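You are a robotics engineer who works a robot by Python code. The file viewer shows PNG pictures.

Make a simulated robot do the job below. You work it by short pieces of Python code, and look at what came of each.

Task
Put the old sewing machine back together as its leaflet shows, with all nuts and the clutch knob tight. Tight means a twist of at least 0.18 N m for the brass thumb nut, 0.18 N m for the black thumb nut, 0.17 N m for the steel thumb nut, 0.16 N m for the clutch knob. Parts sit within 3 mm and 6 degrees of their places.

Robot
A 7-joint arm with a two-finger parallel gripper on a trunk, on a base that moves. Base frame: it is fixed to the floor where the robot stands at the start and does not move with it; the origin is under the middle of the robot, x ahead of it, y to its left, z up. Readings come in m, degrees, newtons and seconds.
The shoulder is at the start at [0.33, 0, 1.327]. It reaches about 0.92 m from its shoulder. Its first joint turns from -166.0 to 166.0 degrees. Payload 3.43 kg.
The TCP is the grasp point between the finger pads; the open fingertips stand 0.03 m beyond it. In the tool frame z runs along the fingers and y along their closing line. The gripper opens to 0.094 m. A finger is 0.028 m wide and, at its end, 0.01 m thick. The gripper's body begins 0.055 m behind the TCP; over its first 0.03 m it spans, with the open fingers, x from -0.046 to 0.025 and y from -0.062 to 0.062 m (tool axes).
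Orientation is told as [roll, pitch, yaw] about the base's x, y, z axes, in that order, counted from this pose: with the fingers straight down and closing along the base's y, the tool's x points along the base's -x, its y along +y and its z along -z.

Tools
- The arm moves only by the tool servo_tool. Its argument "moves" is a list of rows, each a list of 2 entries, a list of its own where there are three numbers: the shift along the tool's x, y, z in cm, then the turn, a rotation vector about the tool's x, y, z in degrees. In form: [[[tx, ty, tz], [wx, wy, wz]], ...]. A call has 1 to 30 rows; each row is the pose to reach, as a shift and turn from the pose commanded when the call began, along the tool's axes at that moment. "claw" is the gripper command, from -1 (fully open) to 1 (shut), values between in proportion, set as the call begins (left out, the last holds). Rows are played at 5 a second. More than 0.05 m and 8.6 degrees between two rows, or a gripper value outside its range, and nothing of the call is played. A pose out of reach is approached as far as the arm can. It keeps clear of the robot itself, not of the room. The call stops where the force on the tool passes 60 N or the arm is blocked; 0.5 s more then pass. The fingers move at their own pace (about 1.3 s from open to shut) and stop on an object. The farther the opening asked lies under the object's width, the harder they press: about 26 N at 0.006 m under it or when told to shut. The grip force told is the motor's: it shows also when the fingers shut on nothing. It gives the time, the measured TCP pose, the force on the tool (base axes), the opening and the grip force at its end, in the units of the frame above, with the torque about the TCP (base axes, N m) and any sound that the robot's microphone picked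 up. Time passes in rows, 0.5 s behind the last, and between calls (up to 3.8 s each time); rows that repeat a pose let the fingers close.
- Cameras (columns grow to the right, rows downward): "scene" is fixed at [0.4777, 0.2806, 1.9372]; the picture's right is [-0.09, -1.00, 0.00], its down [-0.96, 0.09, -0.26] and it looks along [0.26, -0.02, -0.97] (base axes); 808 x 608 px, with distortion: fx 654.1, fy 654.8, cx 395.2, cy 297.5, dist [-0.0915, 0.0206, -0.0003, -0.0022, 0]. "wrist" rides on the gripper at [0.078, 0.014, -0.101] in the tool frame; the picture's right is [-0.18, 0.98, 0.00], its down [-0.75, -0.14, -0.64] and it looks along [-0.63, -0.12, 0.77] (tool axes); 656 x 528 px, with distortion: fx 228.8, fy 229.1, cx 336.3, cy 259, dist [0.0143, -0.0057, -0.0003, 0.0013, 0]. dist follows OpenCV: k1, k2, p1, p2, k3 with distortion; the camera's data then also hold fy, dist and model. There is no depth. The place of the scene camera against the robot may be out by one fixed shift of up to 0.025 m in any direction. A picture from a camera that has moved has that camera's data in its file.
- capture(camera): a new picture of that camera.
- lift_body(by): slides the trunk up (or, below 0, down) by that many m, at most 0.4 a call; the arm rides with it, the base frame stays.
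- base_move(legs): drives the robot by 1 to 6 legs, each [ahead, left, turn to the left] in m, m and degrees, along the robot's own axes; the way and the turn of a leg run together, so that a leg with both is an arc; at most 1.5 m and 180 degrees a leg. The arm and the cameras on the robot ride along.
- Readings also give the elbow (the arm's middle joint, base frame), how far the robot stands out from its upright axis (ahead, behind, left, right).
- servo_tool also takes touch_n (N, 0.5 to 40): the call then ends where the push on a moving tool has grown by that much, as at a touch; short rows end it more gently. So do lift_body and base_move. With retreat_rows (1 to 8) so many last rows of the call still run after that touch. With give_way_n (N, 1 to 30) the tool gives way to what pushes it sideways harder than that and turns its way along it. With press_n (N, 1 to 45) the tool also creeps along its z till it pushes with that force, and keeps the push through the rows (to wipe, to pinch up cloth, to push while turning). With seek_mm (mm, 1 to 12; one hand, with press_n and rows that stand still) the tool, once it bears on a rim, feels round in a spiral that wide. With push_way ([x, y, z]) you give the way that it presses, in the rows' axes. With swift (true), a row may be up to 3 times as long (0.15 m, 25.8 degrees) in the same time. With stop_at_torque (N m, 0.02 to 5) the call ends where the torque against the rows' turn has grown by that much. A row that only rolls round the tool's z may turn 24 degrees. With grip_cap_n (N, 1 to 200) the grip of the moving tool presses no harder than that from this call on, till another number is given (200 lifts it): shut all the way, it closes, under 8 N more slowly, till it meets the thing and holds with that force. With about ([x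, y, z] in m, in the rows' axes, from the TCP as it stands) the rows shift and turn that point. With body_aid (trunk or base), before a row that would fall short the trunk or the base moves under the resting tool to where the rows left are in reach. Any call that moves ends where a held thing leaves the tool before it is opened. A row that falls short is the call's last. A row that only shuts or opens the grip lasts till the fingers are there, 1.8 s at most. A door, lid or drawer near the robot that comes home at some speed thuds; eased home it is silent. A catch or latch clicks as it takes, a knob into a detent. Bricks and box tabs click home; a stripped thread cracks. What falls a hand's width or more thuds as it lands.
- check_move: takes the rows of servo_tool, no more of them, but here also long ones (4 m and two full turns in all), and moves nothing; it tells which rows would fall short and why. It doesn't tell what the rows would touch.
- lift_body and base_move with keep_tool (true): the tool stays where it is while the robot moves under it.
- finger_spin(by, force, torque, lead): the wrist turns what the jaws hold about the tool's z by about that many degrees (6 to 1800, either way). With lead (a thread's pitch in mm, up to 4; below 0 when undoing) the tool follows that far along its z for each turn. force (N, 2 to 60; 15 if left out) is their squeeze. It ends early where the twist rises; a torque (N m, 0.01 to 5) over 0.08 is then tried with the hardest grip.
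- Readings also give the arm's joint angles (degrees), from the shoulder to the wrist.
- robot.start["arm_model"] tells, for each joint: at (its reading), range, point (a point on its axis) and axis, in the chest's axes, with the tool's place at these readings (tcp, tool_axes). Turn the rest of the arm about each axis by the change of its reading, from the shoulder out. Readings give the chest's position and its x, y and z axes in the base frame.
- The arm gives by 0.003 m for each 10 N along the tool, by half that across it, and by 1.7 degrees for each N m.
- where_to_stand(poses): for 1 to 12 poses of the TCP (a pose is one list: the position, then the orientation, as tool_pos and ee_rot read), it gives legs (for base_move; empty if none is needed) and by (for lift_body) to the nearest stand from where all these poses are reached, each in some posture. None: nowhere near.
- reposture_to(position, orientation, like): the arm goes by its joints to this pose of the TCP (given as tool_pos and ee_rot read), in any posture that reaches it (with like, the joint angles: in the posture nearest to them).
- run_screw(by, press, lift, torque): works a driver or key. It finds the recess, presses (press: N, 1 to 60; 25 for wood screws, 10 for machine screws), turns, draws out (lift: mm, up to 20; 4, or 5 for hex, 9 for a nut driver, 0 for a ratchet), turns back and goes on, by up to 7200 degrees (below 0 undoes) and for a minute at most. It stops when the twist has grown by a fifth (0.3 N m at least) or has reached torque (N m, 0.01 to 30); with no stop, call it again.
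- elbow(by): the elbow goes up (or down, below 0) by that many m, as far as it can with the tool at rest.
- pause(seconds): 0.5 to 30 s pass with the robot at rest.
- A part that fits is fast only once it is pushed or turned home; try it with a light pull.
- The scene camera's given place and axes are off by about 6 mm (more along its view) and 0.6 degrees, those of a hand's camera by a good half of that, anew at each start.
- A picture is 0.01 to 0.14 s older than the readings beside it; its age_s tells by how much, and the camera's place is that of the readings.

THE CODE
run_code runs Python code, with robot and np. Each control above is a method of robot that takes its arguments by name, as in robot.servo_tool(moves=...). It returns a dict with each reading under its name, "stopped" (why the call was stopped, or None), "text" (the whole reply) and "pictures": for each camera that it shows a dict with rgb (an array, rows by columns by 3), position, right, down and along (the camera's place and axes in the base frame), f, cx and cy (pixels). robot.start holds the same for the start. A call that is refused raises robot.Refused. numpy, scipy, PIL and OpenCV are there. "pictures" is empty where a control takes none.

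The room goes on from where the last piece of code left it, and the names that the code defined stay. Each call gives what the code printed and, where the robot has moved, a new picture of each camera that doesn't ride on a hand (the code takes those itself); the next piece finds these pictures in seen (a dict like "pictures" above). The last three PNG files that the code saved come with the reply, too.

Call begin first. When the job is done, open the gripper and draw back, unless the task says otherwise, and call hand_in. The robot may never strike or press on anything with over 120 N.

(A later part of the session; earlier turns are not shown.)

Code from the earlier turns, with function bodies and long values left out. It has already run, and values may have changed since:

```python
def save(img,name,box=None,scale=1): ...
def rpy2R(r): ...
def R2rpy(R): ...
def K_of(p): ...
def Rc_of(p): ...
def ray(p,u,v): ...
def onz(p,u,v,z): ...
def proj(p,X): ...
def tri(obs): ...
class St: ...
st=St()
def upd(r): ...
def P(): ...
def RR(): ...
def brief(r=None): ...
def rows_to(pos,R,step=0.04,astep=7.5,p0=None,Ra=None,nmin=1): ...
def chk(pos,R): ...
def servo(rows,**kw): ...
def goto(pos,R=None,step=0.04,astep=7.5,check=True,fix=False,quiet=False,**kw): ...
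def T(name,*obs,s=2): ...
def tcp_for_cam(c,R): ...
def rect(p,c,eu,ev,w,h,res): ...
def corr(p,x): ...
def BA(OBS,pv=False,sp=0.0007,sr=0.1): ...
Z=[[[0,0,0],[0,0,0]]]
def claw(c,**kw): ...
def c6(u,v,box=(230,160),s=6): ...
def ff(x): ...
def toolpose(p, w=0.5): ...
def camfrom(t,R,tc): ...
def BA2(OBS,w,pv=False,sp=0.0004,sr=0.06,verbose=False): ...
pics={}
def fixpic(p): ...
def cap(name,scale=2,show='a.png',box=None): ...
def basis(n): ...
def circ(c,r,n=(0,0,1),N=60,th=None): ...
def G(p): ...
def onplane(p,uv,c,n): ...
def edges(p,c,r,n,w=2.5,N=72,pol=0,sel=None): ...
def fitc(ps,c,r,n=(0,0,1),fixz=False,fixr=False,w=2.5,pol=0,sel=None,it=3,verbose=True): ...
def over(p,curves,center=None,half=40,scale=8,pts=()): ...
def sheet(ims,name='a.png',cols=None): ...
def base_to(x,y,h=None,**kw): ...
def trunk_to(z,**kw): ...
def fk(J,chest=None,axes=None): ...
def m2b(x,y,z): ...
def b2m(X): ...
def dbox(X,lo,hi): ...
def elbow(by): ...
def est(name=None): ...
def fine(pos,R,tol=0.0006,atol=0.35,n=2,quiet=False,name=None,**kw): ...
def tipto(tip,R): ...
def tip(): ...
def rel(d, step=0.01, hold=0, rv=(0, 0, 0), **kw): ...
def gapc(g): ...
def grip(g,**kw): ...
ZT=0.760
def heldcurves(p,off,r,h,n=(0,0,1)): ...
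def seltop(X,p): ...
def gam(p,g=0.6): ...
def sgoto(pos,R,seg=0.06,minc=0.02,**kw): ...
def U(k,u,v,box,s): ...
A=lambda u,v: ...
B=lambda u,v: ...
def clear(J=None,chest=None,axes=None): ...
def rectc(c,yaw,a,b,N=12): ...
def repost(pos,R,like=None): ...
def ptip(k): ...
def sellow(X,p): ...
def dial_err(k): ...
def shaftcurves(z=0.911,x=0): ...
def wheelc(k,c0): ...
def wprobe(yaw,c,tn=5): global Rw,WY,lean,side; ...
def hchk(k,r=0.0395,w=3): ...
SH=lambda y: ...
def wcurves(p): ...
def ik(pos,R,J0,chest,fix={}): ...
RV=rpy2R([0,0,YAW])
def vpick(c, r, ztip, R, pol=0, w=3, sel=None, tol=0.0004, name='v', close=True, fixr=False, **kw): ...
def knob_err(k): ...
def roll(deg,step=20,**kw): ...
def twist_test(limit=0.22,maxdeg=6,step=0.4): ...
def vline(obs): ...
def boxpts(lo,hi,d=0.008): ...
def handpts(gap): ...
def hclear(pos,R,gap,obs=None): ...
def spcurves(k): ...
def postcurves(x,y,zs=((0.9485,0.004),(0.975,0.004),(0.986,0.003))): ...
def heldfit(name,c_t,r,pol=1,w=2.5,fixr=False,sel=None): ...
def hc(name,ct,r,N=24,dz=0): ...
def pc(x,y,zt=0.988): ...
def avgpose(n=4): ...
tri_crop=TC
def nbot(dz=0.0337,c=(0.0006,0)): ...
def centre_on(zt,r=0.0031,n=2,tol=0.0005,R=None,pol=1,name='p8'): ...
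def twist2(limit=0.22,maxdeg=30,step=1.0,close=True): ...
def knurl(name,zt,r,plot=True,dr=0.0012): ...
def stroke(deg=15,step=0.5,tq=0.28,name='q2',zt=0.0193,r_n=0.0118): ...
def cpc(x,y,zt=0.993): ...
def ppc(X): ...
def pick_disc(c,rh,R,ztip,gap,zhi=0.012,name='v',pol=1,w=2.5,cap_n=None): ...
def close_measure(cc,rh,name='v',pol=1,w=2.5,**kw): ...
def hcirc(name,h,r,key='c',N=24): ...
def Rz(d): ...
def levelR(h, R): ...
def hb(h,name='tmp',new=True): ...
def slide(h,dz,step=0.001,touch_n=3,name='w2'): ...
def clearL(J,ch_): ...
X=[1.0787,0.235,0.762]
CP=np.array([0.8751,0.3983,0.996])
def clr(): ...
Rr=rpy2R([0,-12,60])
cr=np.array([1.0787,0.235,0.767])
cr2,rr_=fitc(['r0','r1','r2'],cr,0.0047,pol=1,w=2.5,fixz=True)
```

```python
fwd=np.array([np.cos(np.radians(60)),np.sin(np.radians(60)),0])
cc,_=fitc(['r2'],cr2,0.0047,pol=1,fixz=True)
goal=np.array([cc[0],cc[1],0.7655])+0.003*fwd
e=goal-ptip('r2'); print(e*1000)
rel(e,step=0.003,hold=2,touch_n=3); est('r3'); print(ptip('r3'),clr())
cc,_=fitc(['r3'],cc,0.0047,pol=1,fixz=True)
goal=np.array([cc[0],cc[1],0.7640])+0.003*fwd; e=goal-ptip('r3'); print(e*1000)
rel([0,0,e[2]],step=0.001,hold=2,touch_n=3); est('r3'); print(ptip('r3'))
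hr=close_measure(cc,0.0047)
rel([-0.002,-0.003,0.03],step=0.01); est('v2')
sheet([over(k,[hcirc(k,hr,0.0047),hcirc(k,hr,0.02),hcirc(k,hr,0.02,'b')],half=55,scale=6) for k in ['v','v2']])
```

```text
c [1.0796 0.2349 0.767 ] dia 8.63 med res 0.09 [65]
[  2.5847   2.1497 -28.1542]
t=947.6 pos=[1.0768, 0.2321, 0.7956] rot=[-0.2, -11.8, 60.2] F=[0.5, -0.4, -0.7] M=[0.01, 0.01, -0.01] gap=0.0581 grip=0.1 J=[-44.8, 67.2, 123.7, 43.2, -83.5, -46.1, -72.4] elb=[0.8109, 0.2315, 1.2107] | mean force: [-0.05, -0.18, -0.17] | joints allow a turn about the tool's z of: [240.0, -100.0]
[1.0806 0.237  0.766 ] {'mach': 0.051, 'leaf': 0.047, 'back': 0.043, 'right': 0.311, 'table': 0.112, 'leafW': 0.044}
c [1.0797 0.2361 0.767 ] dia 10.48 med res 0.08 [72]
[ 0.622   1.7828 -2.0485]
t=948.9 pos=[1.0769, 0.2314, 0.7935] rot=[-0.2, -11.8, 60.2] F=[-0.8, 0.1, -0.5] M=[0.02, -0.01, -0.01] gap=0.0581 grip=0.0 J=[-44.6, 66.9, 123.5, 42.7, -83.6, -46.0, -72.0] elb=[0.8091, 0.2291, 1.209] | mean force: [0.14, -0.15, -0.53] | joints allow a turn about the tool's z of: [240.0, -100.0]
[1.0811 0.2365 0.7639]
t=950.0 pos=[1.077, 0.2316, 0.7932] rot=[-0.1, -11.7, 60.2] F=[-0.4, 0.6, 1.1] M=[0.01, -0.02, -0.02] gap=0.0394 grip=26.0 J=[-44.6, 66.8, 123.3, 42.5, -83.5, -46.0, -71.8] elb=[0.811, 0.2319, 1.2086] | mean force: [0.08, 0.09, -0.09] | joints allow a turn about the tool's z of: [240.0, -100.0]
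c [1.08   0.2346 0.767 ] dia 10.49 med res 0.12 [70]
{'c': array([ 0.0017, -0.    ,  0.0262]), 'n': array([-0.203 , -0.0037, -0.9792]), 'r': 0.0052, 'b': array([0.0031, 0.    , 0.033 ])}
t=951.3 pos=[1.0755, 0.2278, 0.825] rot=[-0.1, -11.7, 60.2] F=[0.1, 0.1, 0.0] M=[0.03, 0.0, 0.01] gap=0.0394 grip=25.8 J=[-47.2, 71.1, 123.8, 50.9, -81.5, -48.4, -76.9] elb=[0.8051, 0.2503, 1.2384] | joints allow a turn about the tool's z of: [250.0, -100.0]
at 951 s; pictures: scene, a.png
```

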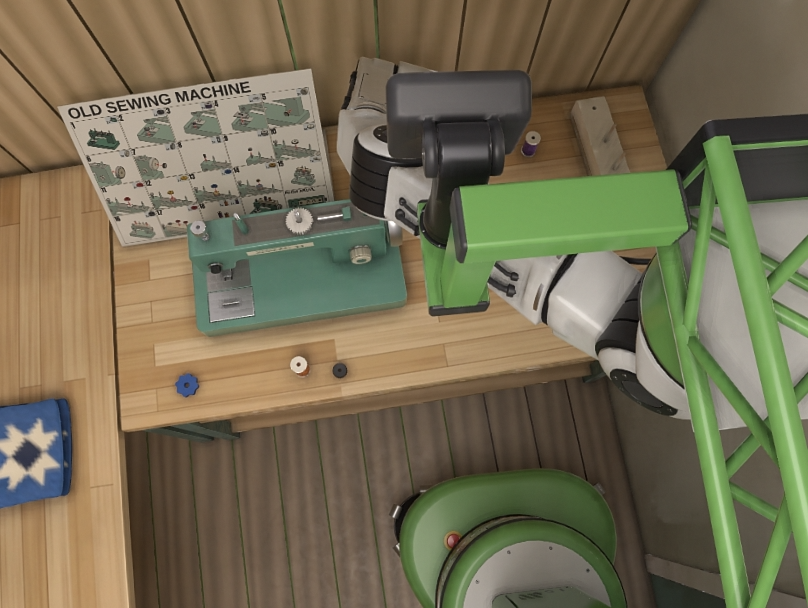

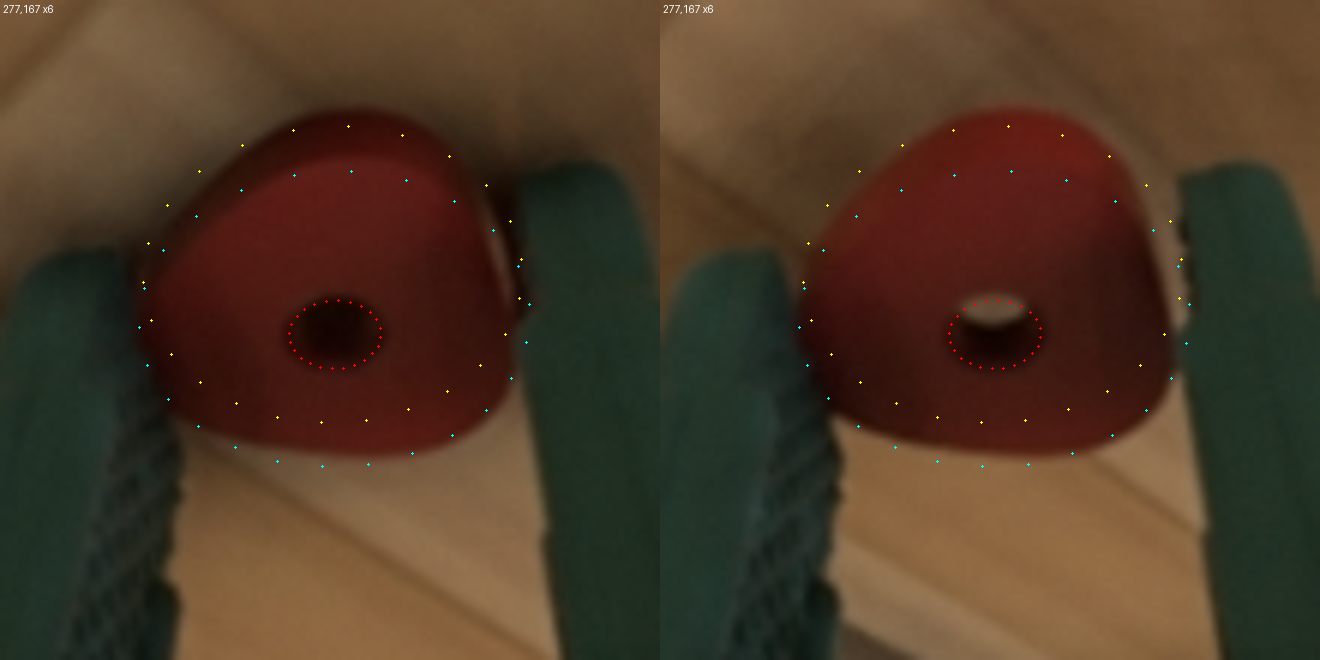

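```python
sgoto(tipto([1.05,0.19,0.88],Rr),Rr); print(clr())
sgoto([0.93,0.12,1.11],Rr)
base_to(0.19,0.13)
Rp=levelR(hr,Rz(30)@Rr); print(R2rpy(Rp))
def over_post(h,Rp,dz=0.035,name='w0',r1=0.0047,r2=0.02):
    tp=CP+[0,0,dz]-Rp@h['b']
    sgoto([tp[0],tp[1],1.11],Rp)
    sgoto(tp,Rp); est(name)
    p=pics[name]; cc,rr=fitc([name],p['tcp']+p['R']@h['c'],r1,n=p['R']@h['n'],fixz=True,pol=1); print('held shift mm',((p['R'].T@(cc-p['tcp'])-h['c'])*1000).round(2))
    sheet([over(name,[hcirc(name,h,r1),hcirc(name,h,r2),circ(CP,0.003,N=16),circ([CP[0],CP[1],0.96],0.0225,N=36)],center=[CP[0],CP[1],1.0],half=70,scale=6)])
over_post(hr,Rp,dz=0.045)
```

```text
t=953.1 pos=[1.0463, 0.186, 0.9085] rot=[0.4, -12.2, 60.0] F=[-0.8, 0.5, -0.1] M=[0.02, 0.0, 0.02] gap=0.0393 grip=25.5 J=[-51.0, 83.8, 125.3, 76.2, -77.4, -54.7, -95.2] elb=[0.8051, 0.2835, 1.3172] | joints allow a turn about the tool's z of: [160.0, -80.0]
{'mach': 0.082, 'leaf': 0.132, 'back': 0.056, 'right': 0.311, 'table': 0.226}
{'mach': 0.082, 'leaf': 0.132, 'back': 0.056, 'right': 0.311, 'table': 0.226, 'leafW': 0.13}
t=957.8 pos=[0.9314, 0.1208, 1.1107] rot=[0.2, -12.0, 59.8] F=[-0.2, 0.0, 0.3] M=[0.0, 0.04, -0.03] gap=0.0393 grip=25.8 J=[-69.3, 82.9, 93.5, 118.5, -70.7, -94.4, -108.7] elb=[0.7153, 0.3468, 1.3254] | joints allow a turn about the tool's z of: [0.0, -70.0]
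{'mach': 0.233, 'leaf': 0.276, 'back': 0.166, 'right': 0.311, 'table': 0.427}
t=959.4 pos=[0.898, 0.2296, 1.1089] rot=[0.2, -12.0, 59.8] F=[-0.7, -1.3, -0.3] M=[0.03, -0.02, -0.01] gap=0.0393 grip=25.7 J=[-69.3, 82.9, 93.5, 118.5, -70.6, -94.3, -108.7] elb=[0.683, 0.4578, 1.3257]
[0.1898, 0.1286, -0.1] [0.5172, 0.1272, 1.3743] [0.789, 0.45, 0.406, 0.329]
[ -0.217  -11.7101  90.0446]
t=962.4 pos=[0.8765, 0.3943, 1.1114] rot=[-0.2, -11.6, 89.8] F=[-0.4, -0.9, -0.2] M=[-0.01, 0.0, 0.0] gap=0.0393 grip=26.2 J=[-86.9, 81.0, 90.4, 106.9, -70.3, -95.9, -108.8] elb=[0.5731, 0.4907, 1.317] | joints allow a turn about the tool's z of: [10.0, -70.0]
{'mach': 0.169, 'leaf': 0.191, 'back': 0.208, 'right': 0.419, 'table': 0.429}
t=963.0 pos=[0.8747, 0.3945, 1.0717] rot=[-0.4, -11.9, 90.3] F=[-0.1, -0.3, 0.5] M=[-0.01, -0.04, 0.01] gap=0.0393 grip=26.0 J=[-87.2, 78.6, 94.1, 106.2, -66.5, -92.9, -109.5] elb=[0.5738, 0.485, 1.2992] | joints allow a turn about the tool's z of: [30.0, -70.0]
{'mach': 0.13, 'leaf': 0.159, 'back': 0.209, 'right': 0.42, 'table': 0.39}
c [0.8751 0.3977 1.0464] dia 10.55 med res 0.06 [52]
held shift mm [ 0.2   0.05 -0.04]
at 963 s; pictures: scene, a.png
```

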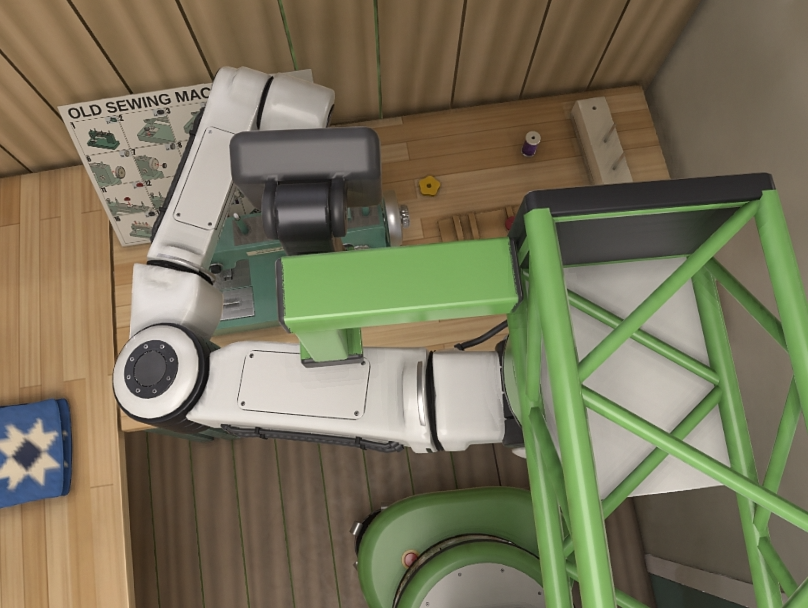

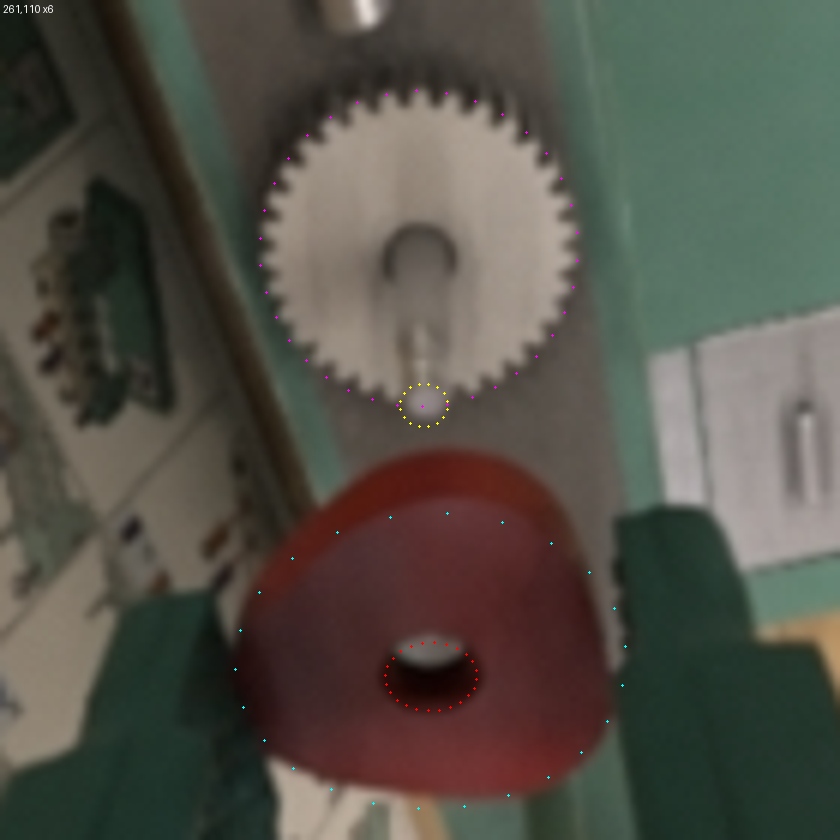

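```python
def put_on(h,name='w0',post=None,depth=0.05,r1=0.0047,r2=0.02):
    post=CP if post is None else post
    b=hb(h,name,False); e=np.array([post[0],post[1],post[2]+0.005])-b; print('e',(e*1000).round(1))
    rel(e,step=0.005,hold=2,touch_n=3)
    b=hb(h,'w1'); e=post-b; print('bottom',b.round(4),'e',(e*1000).round(1))
    if np.linalg.norm(e[:2])>0.0009:
        rel([e[0]*.8,e[1]*.8,0],hold=2); b=hb(h,'w1'); print('bottom',b.round(4))
    r=slide(h,depth)
    sheet([over(k,[hcirc(k,h,r1),hcirc(k,h,r2),circ(post,0.003,N=16)],center=[post[0],post[1],post[2]-0.015],half=60,scale=6) for k in ['w1','w2']])
put_on(hr,depth=0.045)
```

```text
e [ -0.1   0.4 -38.4]
t=965.1 pos=[0.8735, 0.396, 1.035] rot=[-0.5, -11.9, 90.3] F=[-0.1, 0.2, 0.3] M=[-0.01, 0.0, 0.0] gap=0.0393 grip=26.0 J=[-87.2, 76.1, 97.7, 104.3, -63.2, -89.6, -109.1] elb=[0.572, 0.4805, 1.2792] | mean force: [-0.15, -0.18, -0.12] | joints allow a turn about the tool's z of: [50.0, -80.0]
bottom [0.8745 0.3998 1.0016] e [ 0.6 -1.5 -5.6]
t=965.8 pos=[0.8753, 0.3944, 1.0352] rot=[-0.4, -11.9, 90.3] F=[-0.6, 0.0, -0.9] M=[0.03, 0.0, 0.0] gap=0.0393 grip=26.2 J=[-87.0, 76.0, 97.7, 104.2, -63.1, -89.7, -109.2] elb=[0.574, 0.4807, 1.2803] | mean force: [0.12, 0.31, -0.01] | joints allow a turn about the tool's z of: [50.0, -80.0]
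bottom [0.8765 0.3985 1.002 ]
t=970.5 pos=[0.8747, 0.3951, 1.0161] rot=[-0.4, -11.9, 90.3] F=[-1.6, -1.1, 0.5] M=[0.0, 0.07, -0.01] gap=0.0393 grip=26.0 J=[-87.1, 74.4, 99.0, 103.1, -61.3, -88.6, -108.8] elb=[0.5709, 0.4777, 1.2699] STOP:stopped in row 21: the force on the tool changed by as much as was asked; the commanded pose now lies on the row's line, as far along as the tool got | joints allow a turn about the tool's z of: [60.0, -90.0] | stopped in row 21: the force on the tool changed by as much as was asked; the commanded pose now lies on the row's line, as far along as the tool got
bottom [0.8756 0.3986 0.9827]
at 970 s; pictures: scene, a.png
```

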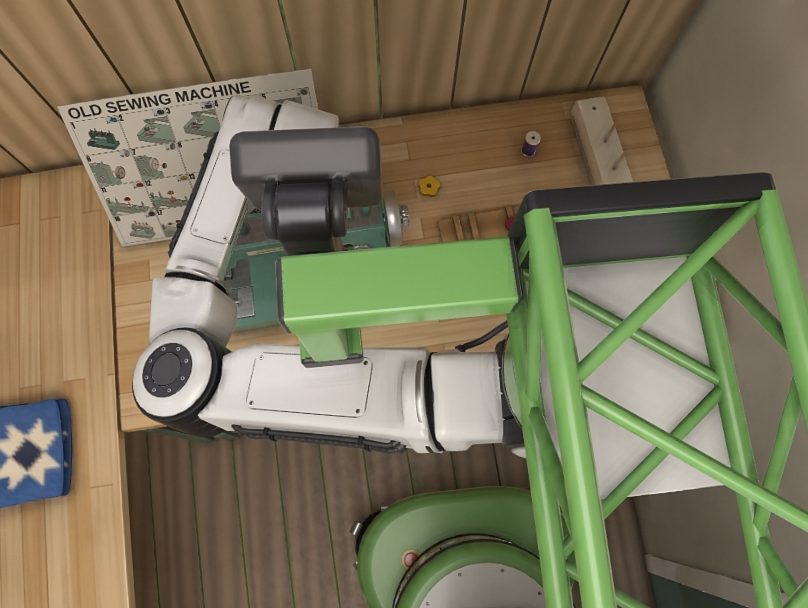

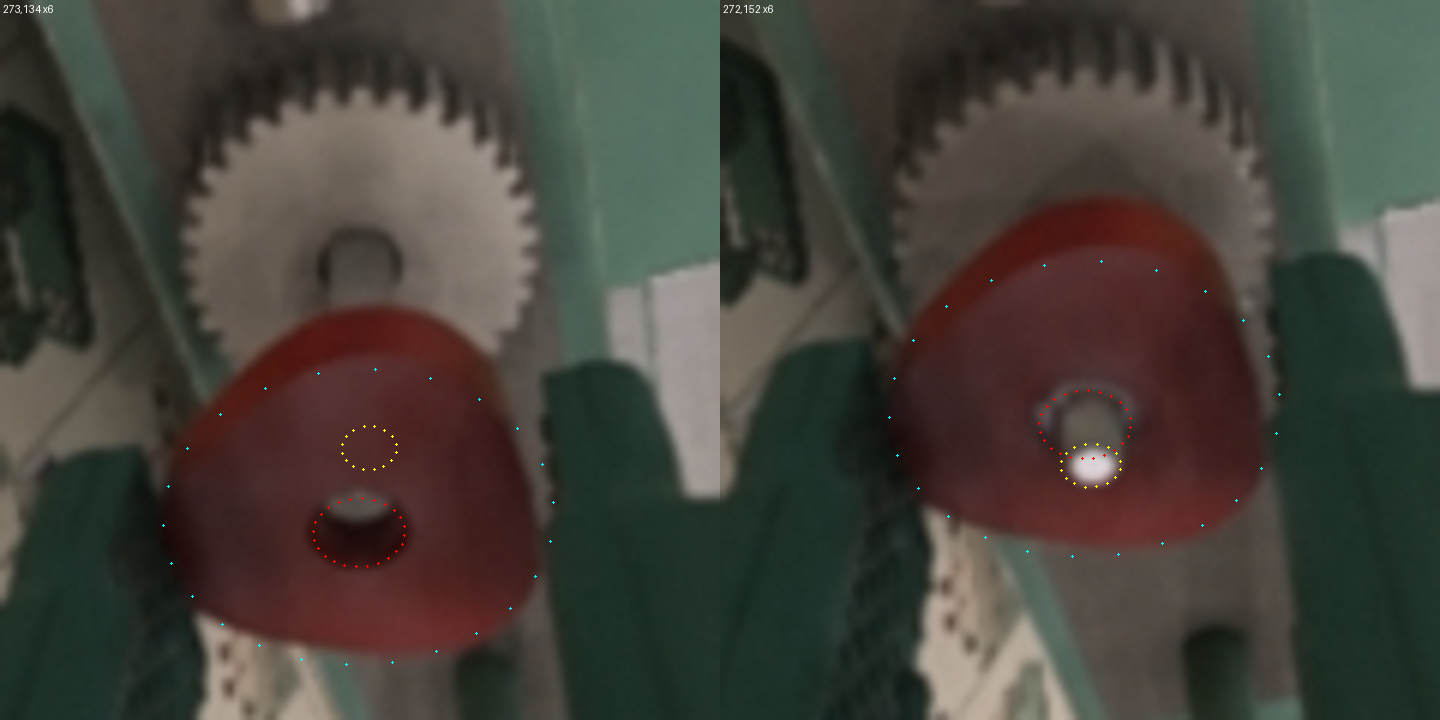

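```python
rel([-0.0007,-0.0004,0],hold=2)
r=slide(hr,0.027)
sheet([over('w2',[hcirc('w2',hr,0.0047),hcirc('w2',hr,0.02),circ(CP,0.003,N=16)],center=[CP[0],CP[1],0.975],half=60,scale=6)])
```

```text
t=971.8 pos=[0.8739, 0.3941, 1.0161] rot=[-0.5, -11.9, 90.3] F=[0.5, -0.4, -0.9] M=[-0.01, 0.02, 0.01] gap=0.0393 grip=25.7 J=[-87.2, 74.3, 99.0, 103.4, -61.2, -88.6, -108.9] elb=[0.5708, 0.4752, 1.268] | mean force: [-0.04, 0.15, -0.12] | joints allow a turn about the tool's z of: [60.0, -80.0]
t=975.5 pos=[0.8749, 0.3948, 1.0024] rot=[-0.4, -11.9, 90.3] F=[-0.3, 0.1, -1.2] M=[-0.03, 0.01, 0.01] gap=0.0393 grip=26.1 J=[-87.2, 73.1, 99.8, 102.5, -59.8, -87.7, -108.6] elb=[0.5689, 0.4792, 1.2625] STOP:stopped in row 16: the force on the tool changed by as much as was asked; the commanded pose now lies on the row's line, as far along as the tool got | joints allow a turn about the tool's z of: [70.0, -90.0] | stopped in row 16: the force on the tool changed by as much as was asked; the commanded pose now lies on the row's line, as far along as the tool got
bottom [0.8754 0.3985 0.9698]
at 975 s; pictures: scene, a.png
```

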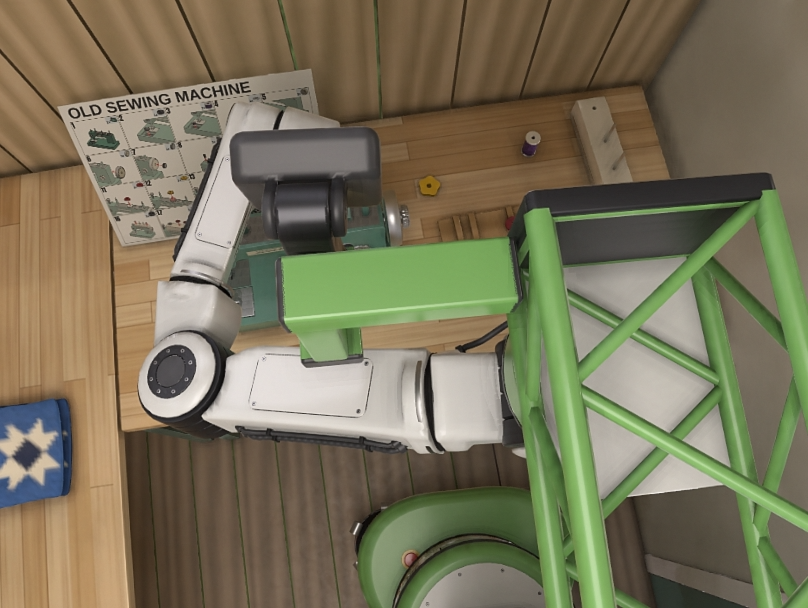

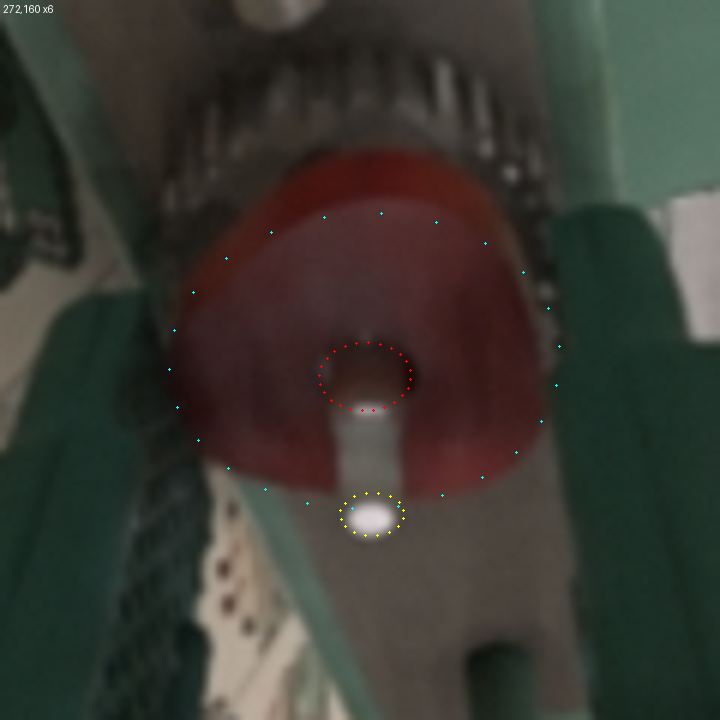

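```python
r=slide(hr,0.014,touch_n=5)
r=servo(Z*3); brief(r)
sheet([over('w2',[hcirc('w2',hr,0.0047),hcirc('w2',hr,0.02),circ(CP,0.003,N=16)],center=[CP[0],CP[1],0.975],half=60,scale=6)])
```

```text
t=978.4 pos=[0.8747, 0.3944, 0.9945] rot=[-0.4, -11.9, 90.3] F=[-0.3, 0.3, 0.8] M=[-0.01, 0.0, 0.0] gap=0.0393 grip=26.2 J=[-87.2, 72.3, 100.3, 101.8, -59.0, -87.2, -108.3] elb=[0.5726, 0.4738, 1.2536] STOP:stopped in row 12: the force on the tool changed by as much as was asked; the commanded pose now lies on the row's line, as far along as the tool got | joints allow a turn about the tool's z of: [70.0, -90.0] | stopped in row 12: the force on the tool changed by as much as was asked; the commanded pose now lies on the row's line, as far along as the tool got
bottom [0.8748 0.3983 0.9612]
t=979.1 pos=[0.8747, 0.3944, 0.9945] rot=[-0.4, -11.9, 90.3] F=[1.3, -0.5, 1.2] M=[-0.01, 0.02, 0.0] gap=0.0393 grip=26.3 J=[-87.2, 72.3, 100.3, 101.8, -58.9, -87.2, -108.3] elb=[0.5726, 0.4738, 1.2536] | mean force: [-0.25, -0.14, 0.85] | joints allow a turn about the tool's z of: [70.0, -90.0]
at 979 s; pictures: scene, a.png
```

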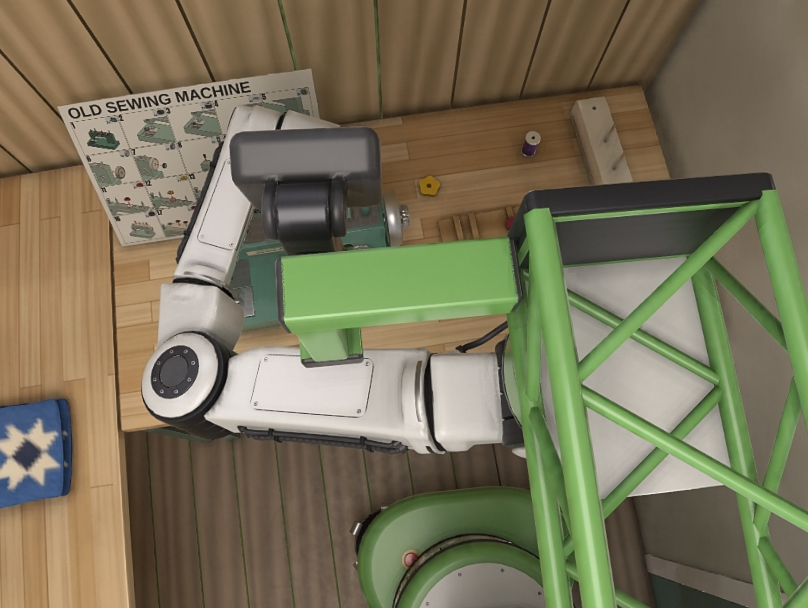

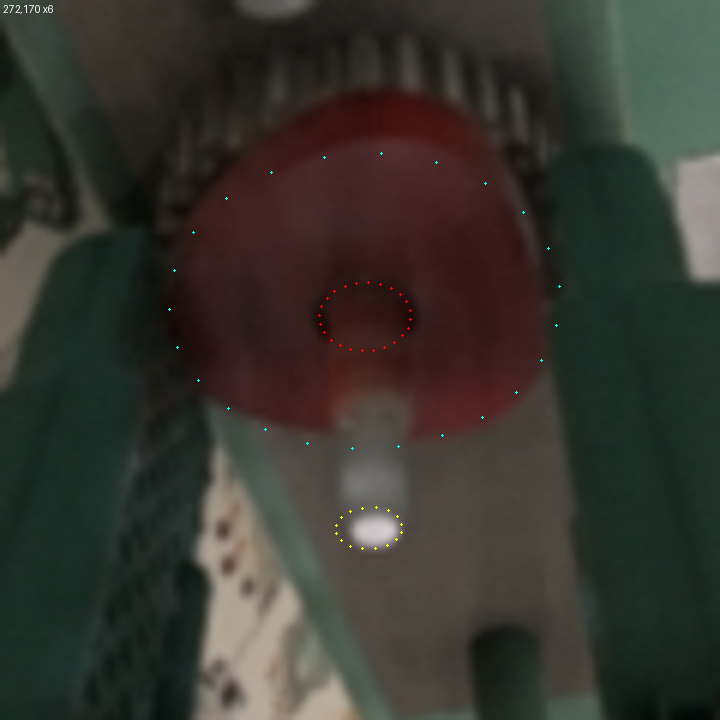

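```python
grip(0.056)
rel([0,0,0.03],step=0.01)
rel([0,0,0.07],step=0.02); est('w5')
sheet([over('w5',[circ(CP,0.003,N=16),circ([CP[0],CP[1],0.968],0.02,N=24)],center=[CP[0],CP[1],0.975],half=45,scale=6)])
X=[1.0049,0.1643,0.762]
for bx,by in [(0.19,0.13),(0.22,0.02),(0.15,0.02)]:
    ch_=np.array([bx+0.33,by,1.385])
    for rl,pit,yw in [(0,0,3.5),(0,0,60),(0,-6,90),(0,-10,90),(0,-10,110)]:
        R=rpy2R([rl,pit,yw]); out=[]
        for j2 in (60,67,74):
            J,e=ik(tipto(X,R),R,[-35,60,112,47,-78,-51,-35-yw],ch_,fix={1:j2}); c=clear(J,ch_,np.eye(3)); out.append((round(e,1),c['mach'],clearL(J,ch_),c['back']))
        print((bx,by),pit,yw,out,J.round(0))
```

```text
t=980.1 pos=[0.8738, 0.3935, 0.994] rot=[-0.4, -11.9, 90.3] F=[-0.6, -0.3, -0.6] M=[0.0, 0.02, 0.01] gap=0.0562 grip=0.1 J=[-87.1, 72.2, 100.4, 101.9, -58.9, -87.3, -108.5] elb=[0.572, 0.475, 1.255] | mean force: [-0.21, 0.41, 0.55] | joints allow a turn about the tool's z of: [70.0, -90.0]
t=981.1 pos=[0.8742, 0.3935, 1.0248] rot=[-0.4, -11.9, 90.3] F=[-0.1, -0.3, 0.5] M=[-0.01, -0.02, -0.02] gap=0.0562 grip=0.0 J=[-87.4, 74.1, 97.6, 104.1, -61.3, -90.1, -108.7] elb=[0.5695, 0.481, 1.2681] | joints allow a turn about the tool's z of: [60.0, -80.0]
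t=982.3 pos=[0.8744, 0.3935, 1.093] rot=[-0.3, -11.8, 90.1] F=[0.9, -0.3, 0.3] M=[-0.01, -0.02, 0.0] gap=0.0562 grip=0.1 J=[-87.3, 79.0, 91.3, 107.2, -67.6, -95.6, -109.2] elb=[0.5706, 0.4873, 1.3054] | joints allow a turn about the tool's z of: [30.0, -70.0]
(0.19, 0.13) 0 3.5 [(0.0, 0.013, 0.084, 0.082), (0.0, 0.03, 0.084, 0.08), (0.0, 0.03, 0.084, 0.082)] [ -30.   74.  144.   57. -108.  -37.  -30.]
(0.19, 0.13) 0 60 [(0.0, 0.013, 0.084, 0.082), (0.0, 0.03, 0.084, 0.08), (0.0, 0.03, 0.084, 0.082)] [ -30.   74.  144.   57. -108.  -37.  -87.]
(0.19, 0.13) -6 90 [(0.0, 0.024, 0.107, 0.078), (0.0, 0.041, 0.108, 0.076), (0.0, 0.041, 0.11, 0.076)] [ -26.   74.  143.   57. -100.  -41. -126.]
(0.19, 0.13) -10 90 [(0.0, 0.028, 0.121, 0.076), (0.0, 0.049, 0.123, 0.074), (0.0, 0.049, 0.128, 0.073)] [ -24.   74.  143.   56.  -96.  -44. -130.]
(0.19, 0.13) -10 110 [(0.0, 0.029, 0.115, 0.065), (0.0, 0.055, 0.117, 0.063), (0.0, 0.055, 0.12, 0.064)] [ -22.   74.  146.   53. -106.  -45. -143.]
(0.22, 0.02) 0 3.5 [(0.0, 0.009, 0.083, 0.093), (0.0, 0.028, 0.083, 0.091), (0.0, 0.03, 0.083, 0.092)] [ -44.   74.  143.   59. -105.  -37.  -19.]
(0.22, 0.02) 0 60 [(0.0, 0.009, 0.083, 0.093), (0.0, 0.028, 0.083, 0.091), (0.0, 0.03, 0.083, 0.092)] [ -44.   74.  143.   59. -105.  -37.  -76.]
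(0.22, 0.02) -6 90 [(0.0, 0.024, 0.108, 0.087), (0.0, 0.041, 0.108, 0.084), (0.0, 0.041, 0.109, 0.083)] [ -42.   74.  141.   60.  -93.  -41. -117.]
(0.22, 0.02) -10 90 [(0.0, 0.032, 0.124, 0.084), (0.0, 0.048, 0.125, 0.081), (0.0, 0.049, 0.127, 0.079)] [ -40.   74.  140.   61.  -87.  -43. -123.]
(0.22, 0.02) -10 110 [(0.0, 0.033, 0.118, 0.073), (0.0, 0.053, 0.119, 0.07), (0.0, 0.055, 0.12, 0.07)] [ -38.   74.  142.   57.  -96.  -45. -137.]
(0.15, 0.02) 0 3.5 [(0.0, 0.019, 0.086, 0.106), (0.0, 0.022, 0.086, 0.107), (0.0, 0.019, 0.09, 0.112)] [ -30.   74.  161.   43. -147.  -35.    4.]
(0.15, 0.02) 0 60 [(0.0, 0.019, 0.086, 0.106), (0.0, 0.022, 0.086, 0.107), (0.0, 0.019, 0.09, 0.112)] [ -30.   74.  161.   43. -147.  -35.  -53.]
(0.15, 0.02) -6 90 [(0.0, 0.026, 0.108, 0.099), (0.0, 0.033, 0.108, 0.099), (0.0, 0.033, 0.109, 0.105)] [ -28.   74.  158.   42. -133.  -37.  -95.]
(0.15, 0.02) -10 90 [(0.0, 0.033, 0.123, 0.095), (0.0, 0.041, 0.123, 0.094), (0.0, 0.044, 0.124, 0.098)] [ -26.   74.  157.   42. -126.  -38. -102.]
(0.15, 0.02) -10 110 [(0.0, 0.037, 0.118, 0.086), (0.0, 0.045, 0.118, 0.086), (0.0, 0.046, 0.119, 0.093)] [ -22.   74.  168.   39. -145.  -39. -113.]
at 982 s; pictures: scene, a.png
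```

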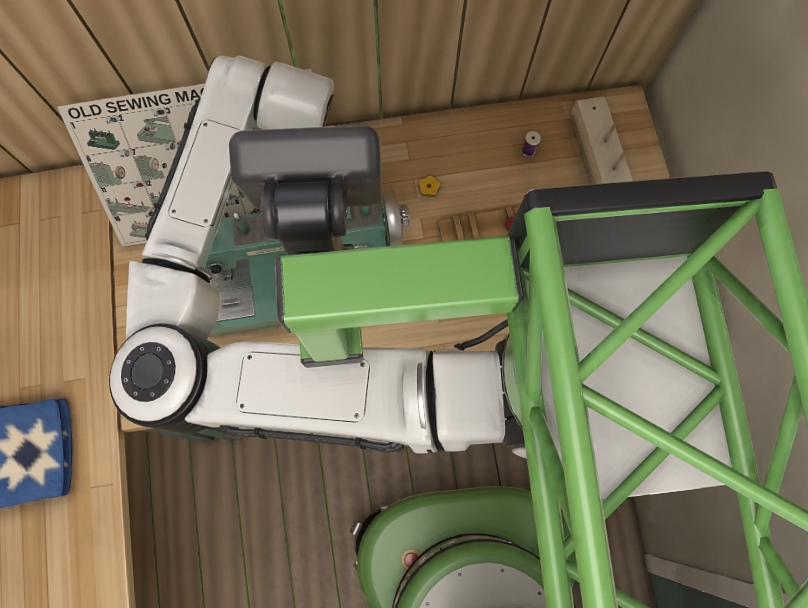

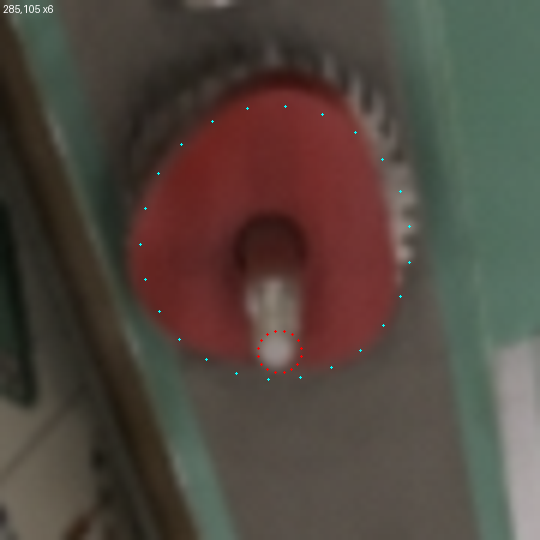

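```python
Ry=rpy2R([0,-10,90]); cy_=np.array([1.0049,0.1643,0.767])
sgoto([0.99,0.14,1.10],Ry)
sgoto(tipto([cy_[0],cy_[1]-0.01,0.90],Ry),Ry); elbow(0.06); print(clr()); est('y0')
sgoto(tipto([cy_[0],cy_[1],0.80],Ry),Ry,minc=0.01); elbow(0.03); print(clr()); est('y1')
cy2,rr_=fitc(['y0','y1'],cy_,0.005,pol=1,w=2.5,fixz=True)
sheet([over(k,[circ(cy2,rr_,N=16),circ(cy2,0.02,N=24),circ([cy2[0],cy2[1],ZT],0.02,N=24)],center=cy2,half=50,scale=5) for k in ['y0','y1']])
```

```text
t=986.5 pos=[0.9929, 0.1409, 1.1004] rot=[-0.1, -10.2, 89.8] F=[-0.4, 0.2, 0.3] M=[-0.05, 0.0, 0.01] gap=0.0562 grip=0.1 J=[-47.0, 79.1, 88.8, 95.5, -72.3, -99.8, -137.4] elb=[0.7943, 0.3691, 1.3005] | joints allow a turn about the tool's z of: [140.0, -40.0]
{'mach': 0.206, 'leaf': 0.22, 'back': 0.082, 'right': 0.376, 'table': 0.418}
t=989.0 pos=[1.006, 0.1473, 0.9296] rot=[0.1, -9.7, 90.2] F=[1.0, -0.1, -0.1] M=[0.04, 0.0, 0.03] gap=0.0562 grip=0.0 J=[-45.5, 66.3, 98.7, 81.3, -60.0, -85.0, -131.2] elb=[0.7816, 0.3387, 1.2182] | joints allow a turn about the tool's z of: [310.0, -80.0]
{'mach': 0.09, 'leaf': 0.127, 'back': 0.073, 'right': 0.384, 'table': 0.249}
t=990.0 pos=[1.0061, 0.1468, 0.9295] rot=[0.0, -9.7, 90.3] F=[1.4, 1.2, -0.3] M=[-0.01, 0.02, -0.02] gap=0.0562 grip=0.1 J=[-41.3, 76.8, 112.2, 80.0, -72.5, -73.2, -136.3] elb=[0.8088, 0.3377, 1.2817]
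{'mach': 0.097, 'leaf': 0.147, 'back': 0.069, 'right': 0.385, 'table': 0.248}
{'mach': 0.097, 'leaf': 0.147, 'back': 0.069, 'right': 0.385, 'table': 0.248, 'leafW': 0.169}
t=991.7 pos=[1.0043, 0.1604, 0.8308] rot=[0.2, -10.0, 90.1] F=[-0.1, -0.1, -0.3] M=[-0.02, 0.0, 0.0] gap=0.0562 grip=0.0 J=[-38.2, 67.7, 115.7, 66.1, -68.9, -65.0, -130.7] elb=[0.8, 0.3057, 1.219] | joints allow a turn about the tool's z of: [300.0, -80.0]
{'mach': 0.049, 'leaf': 0.093, 'back': 0.072, 'right': 0.393, 'table': 0.148}
t=992.5 pos=[1.0044, 0.1603, 0.831] rot=[0.1, -10.0, 90.1] F=[0.0, -1.0, 0.6] M=[0.04, 0.0, 0.02] gap=0.0562 grip=0.1 J=[-34.5, 73.2, 124.9, 65.9, -77.8, -58.4, -133.0] elb=[0.8255, 0.2986, 1.2446]
{'mach': 0.048, 'leaf': 0.101, 'back': 0.072, 'right': 0.395, 'table': 0.147}
{'mach': 0.048, 'leaf': 0.101, 'back': 0.072, 'right': 0.395, 'table': 0.147, 'leafW': 0.13}
c [1.0053 0.1653 0.767 ] dia 10.31 med res 0.09 [35, 63]
at 992 s; pictures: scene, a.png
```

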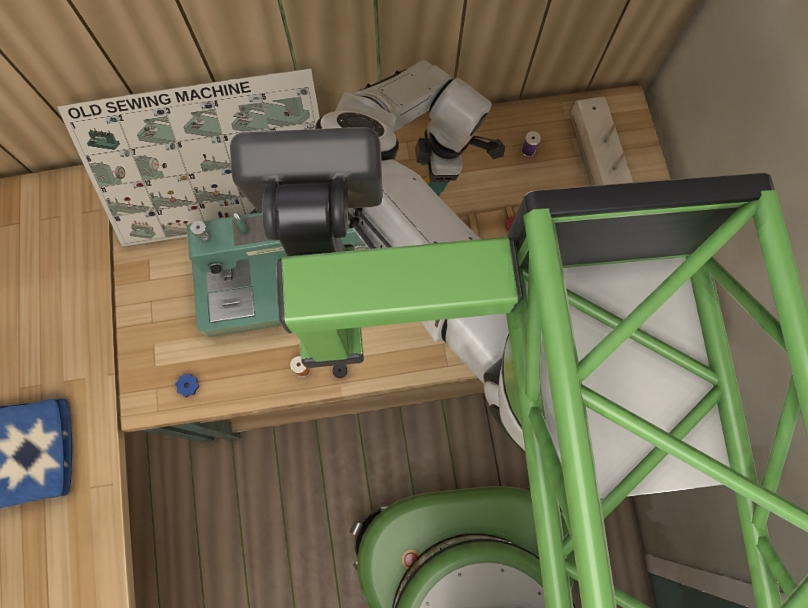

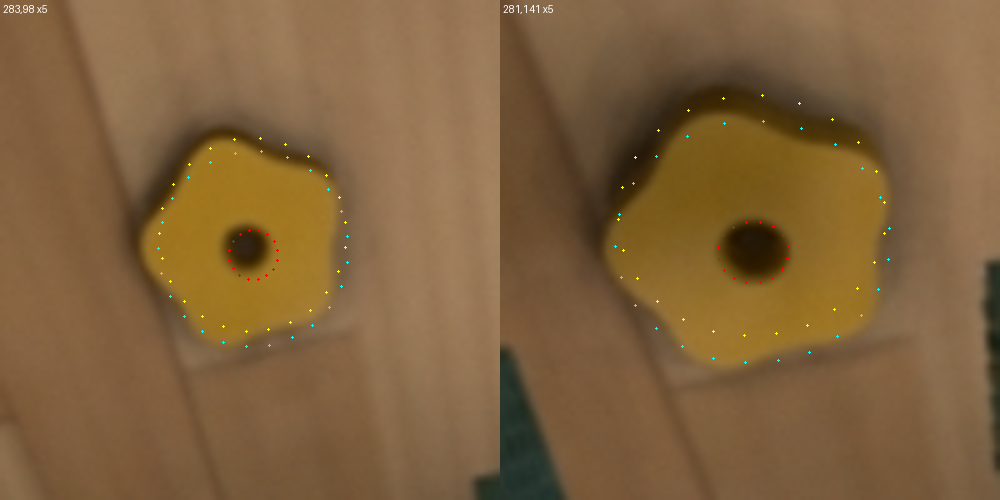

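```python
def low_pick(c,name0,R,zlow=0.0013,off=0.003,rh=0.005,r2=0.02):
    fw=R[:,2].copy(); tilt=np.arccos(-fw[2]); fw[2]=0; fw=fw/max(np.linalg.norm(fw),1e-9) if tilt>0.03 else np.zeros(3)
    zt=ZT+zlow+0.0135*np.sin(tilt)
    cc,_=fitc([name0],c,rh,pol=1,fixz=True)
    e=np.array([cc[0],cc[1],zt+0.0018])+off*fw-ptip(name0); print((e*1000).round(1))
    r=rel(e,step=0.003,hold=2,touch_n=3); est('r3'); print(ptip('r3').round(4),clr())
    cc,_=fitc(['r3'],cc,rh,pol=1,fixz=True)
    e=np.array([cc[0],cc[1],zt])+off*fw-ptip('r3'); print((e*1000).round(1))
    rel([0,0,e[2]] if np.linalg.norm(e[:2])<0.002 else e*[.7,.7,1],step=0.001,hold=2,touch_n=3); est('r3'); print(ptip('r3').round(4))
    h=close_measure(cc,rh)
    rel(np.array([0,0,0.03])-0.003*fw,step=0.01); est('v2')
    sheet([over(k,[hcirc(k,h,rh),hcirc(k,h,r2),hcirc(k,h,r2,'b')],half=55,scale=6) for k in ['v','v2']])
    return h
hy=low_pick(cy2,'y1',Ry)
```

```text
c [1.0053 0.1654 0.767 ] dia 10.33 med res 0.08 [63]
[  0.4   3.  -35.5]
t=995.5 pos=[1.006, 0.1619, 0.7949] rot=[0.1, -10.0, 90.1] F=[-0.4, -0.1, 0.9] M=[-0.02, 0.0, 0.02] gap=0.0562 grip=0.0 J=[-33.2, 68.5, 124.2, 59.0, -76.7, -56.4, -129.7] elb=[0.8127, 0.2822, 1.2183] | mean force: [-0.06, 0.25, 0.15] | joints allow a turn about the tool's z of: [300.0, -40.0]
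[1.0063 0.1673 0.7654] {'mach': 0.047, 'leaf': 0.088, 'back': 0.073, 'right': 0.397, 'table': 0.113, 'leafW': 0.12}
c [1.0063 0.1646 0.767 ] dia 10.33 med res 0.12 [72]
[-0.   0.2 -1.7]
t=996.5 pos=[1.0041, 0.1635, 0.7931] rot=[0.1, -10.0, 90.1] F=[0.0, -0.5, -0.3] M=[-0.01, -0.03, 0.03] gap=0.0562 grip=0.1 J=[-33.1, 68.2, 124.2, 58.7, -76.7, -56.4, -129.5] elb=[0.8169, 0.2847, 1.2143] | mean force: [0.08, 0.21, 0.25] | joints allow a turn about the tool's z of: [300.0, -40.0]
[1.0051 0.1682 0.7636]
t=998.2 pos=[1.0041, 0.163, 0.7932] rot=[0.2, -10.0, 90.1] F=[0.8, 0.8, -0.1] M=[-0.01, 0.0, 0.02] gap=0.039 grip=25.5 J=[-32.7, 68.5, 124.9, 58.5, -77.5, -55.9, -129.6] elb=[0.8169, 0.2825, 1.221] | mean force: [-0.2, 0.09, 0.18] | joints allow a turn about the tool's z of: [300.0, -40.0]
c [1.0052 0.166  0.767 ] dia 10.5 med res 0.08 [72]
{'c': array([ 0.0011, -0.0002,  0.0265]), 'n': array([-0.1738,  0.0025, -0.9848]), 'r': 0.0053, 'b': array([ 0.0023, -0.0002,  0.0334])}
t=999.4 pos=[1.0049, 0.1597, 0.8232] rot=[0.1, -10.0, 90.1] F=[-0.8, 0.3, 0.3] M=[0.02, 0.02, 0.02] gap=0.039 grip=26.3 J=[-34.3, 71.8, 124.1, 64.3, -77.0, -58.5, -132.2] elb=[0.8201, 0.295, 1.2391] | joints allow a turn about the tool's z of: [300.0, -40.0]
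at 999 s; pictures: scene, a.png
```

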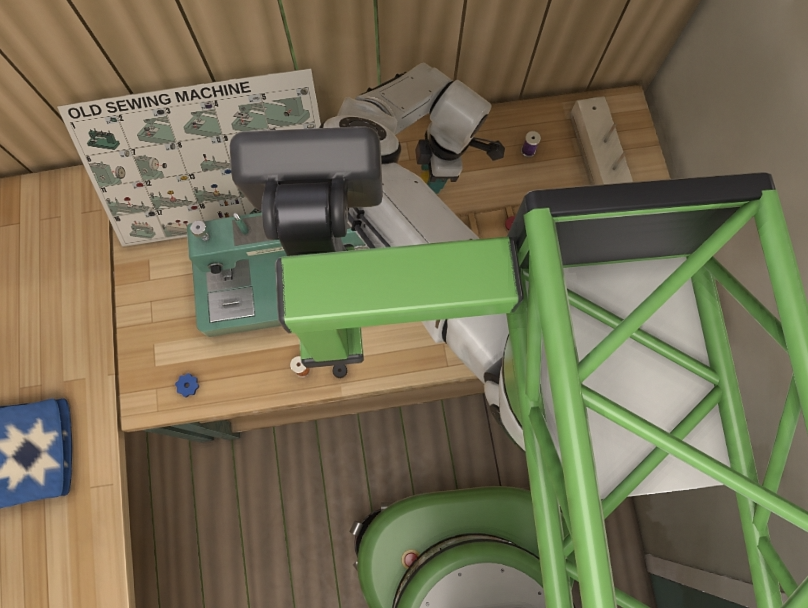

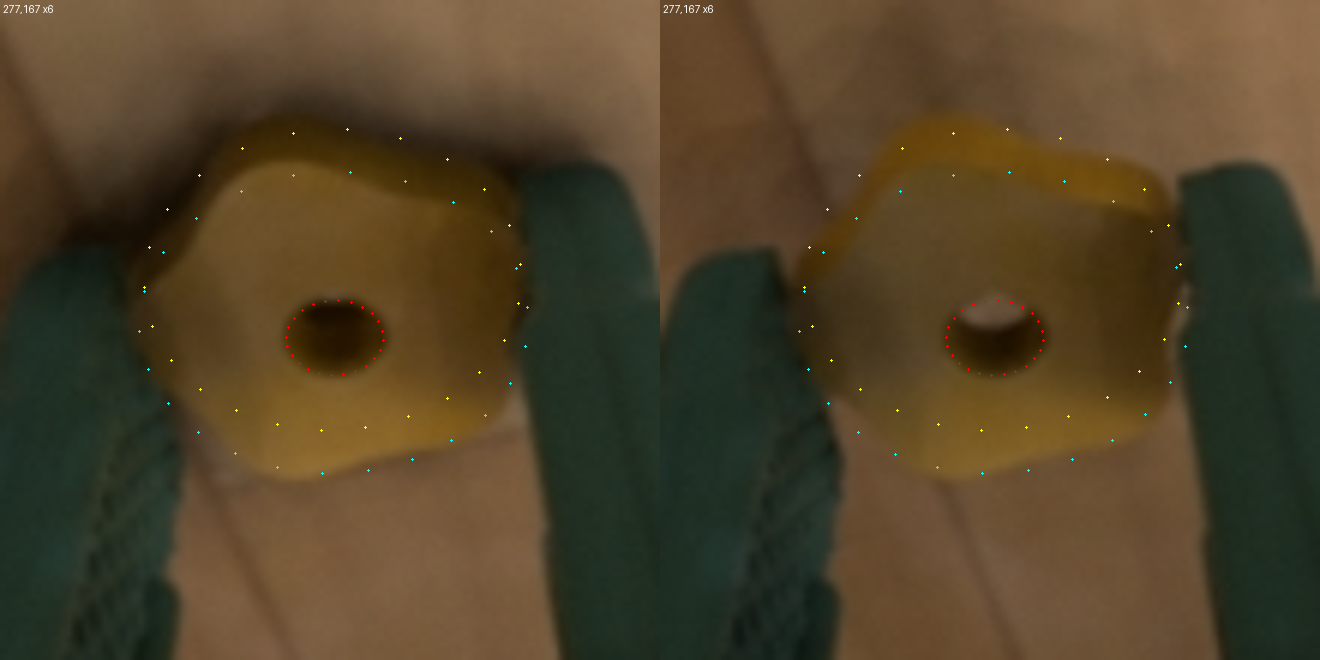

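```python
sgoto([1.0,0.145,0.93],Ry,minc=0.01)
sgoto([0.98,0.15,1.10],Ry)
Rp=levelR(hy,Ry)
over_post(hy,Rp,dz=0.045,r1=0.005)
```

```text
t=1001.0 pos=[0.9999, 0.1448, 0.9279] rot=[-0.3, -10.0, 90.1] F=[0.2, -0.4, 0.7] M=[-0.02, -0.02, 0.0] gap=0.039 grip=26.1 J=[-37.3, 83.7, 121.9, 80.8, -80.4, -64.8, -139.6] elb=[0.8275, 0.3221, 1.3173] | joints allow a turn about the tool's z of: [310.0, -30.0]
{'mach': 0.096, 'leaf': 0.163, 'back': 0.073, 'right': 0.382, 'table': 0.247}
t=1003.9 pos=[0.9804, 0.1496, 1.1002] rot=[0.0, -10.1, 90.0] F=[0.1, 0.3, -0.2] M=[-0.01, 0.03, -0.01] gap=0.039 grip=25.5 J=[-49.0, 85.9, 95.5, 97.9, -78.6, -92.7, -139.4] elb=[0.7866, 0.3826, 1.3434] | joints allow a turn about the tool's z of: [10.0, -40.0]
{'mach': 0.226, 'leaf': 0.247, 'back': 0.092, 'right': 0.389, 'table': 0.42}
t=1008.3 pos=[0.8752, 0.3942, 1.1108] rot=[0.0, -10.1, 90.1] F=[0.1, 0.5, 0.9] M=[0.02, 0.03, 0.02] gap=0.039 grip=26.0 J=[-87.1, 82.2, 91.1, 106.0, -72.6, -94.3, -108.7] elb=[0.5756, 0.4921, 1.322] | joints allow a turn about the tool's z of: [10.0, -70.0]
{'mach': 0.169, 'leaf': 0.19, 'back': 0.206, 'right': 0.42, 'table': 0.429}
t=1008.9 pos=[0.8762, 0.3956, 1.074] rot=[0.0, -10.2, 89.7] F=[-0.1, -0.5, 0.4] M=[0.01, 0.0, -0.03] gap=0.039 grip=26.1 J=[-87.2, 79.0, 94.0, 104.8, -68.7, -92.2, -107.7] elb=[0.575, 0.4892, 1.2998] | joints allow a turn about the tool's z of: [40.0, -80.0]
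{'mach': 0.132, 'leaf': 0.159, 'back': 0.207, 'right': 0.42, 'table': 0.392}
c [0.8768 0.3992 1.0482] dia 10.56 med res 0.07 [56]
held shift mm [ 0.17  0.01 -0.03]
at 1009 s; pictures: scene, a.png
```

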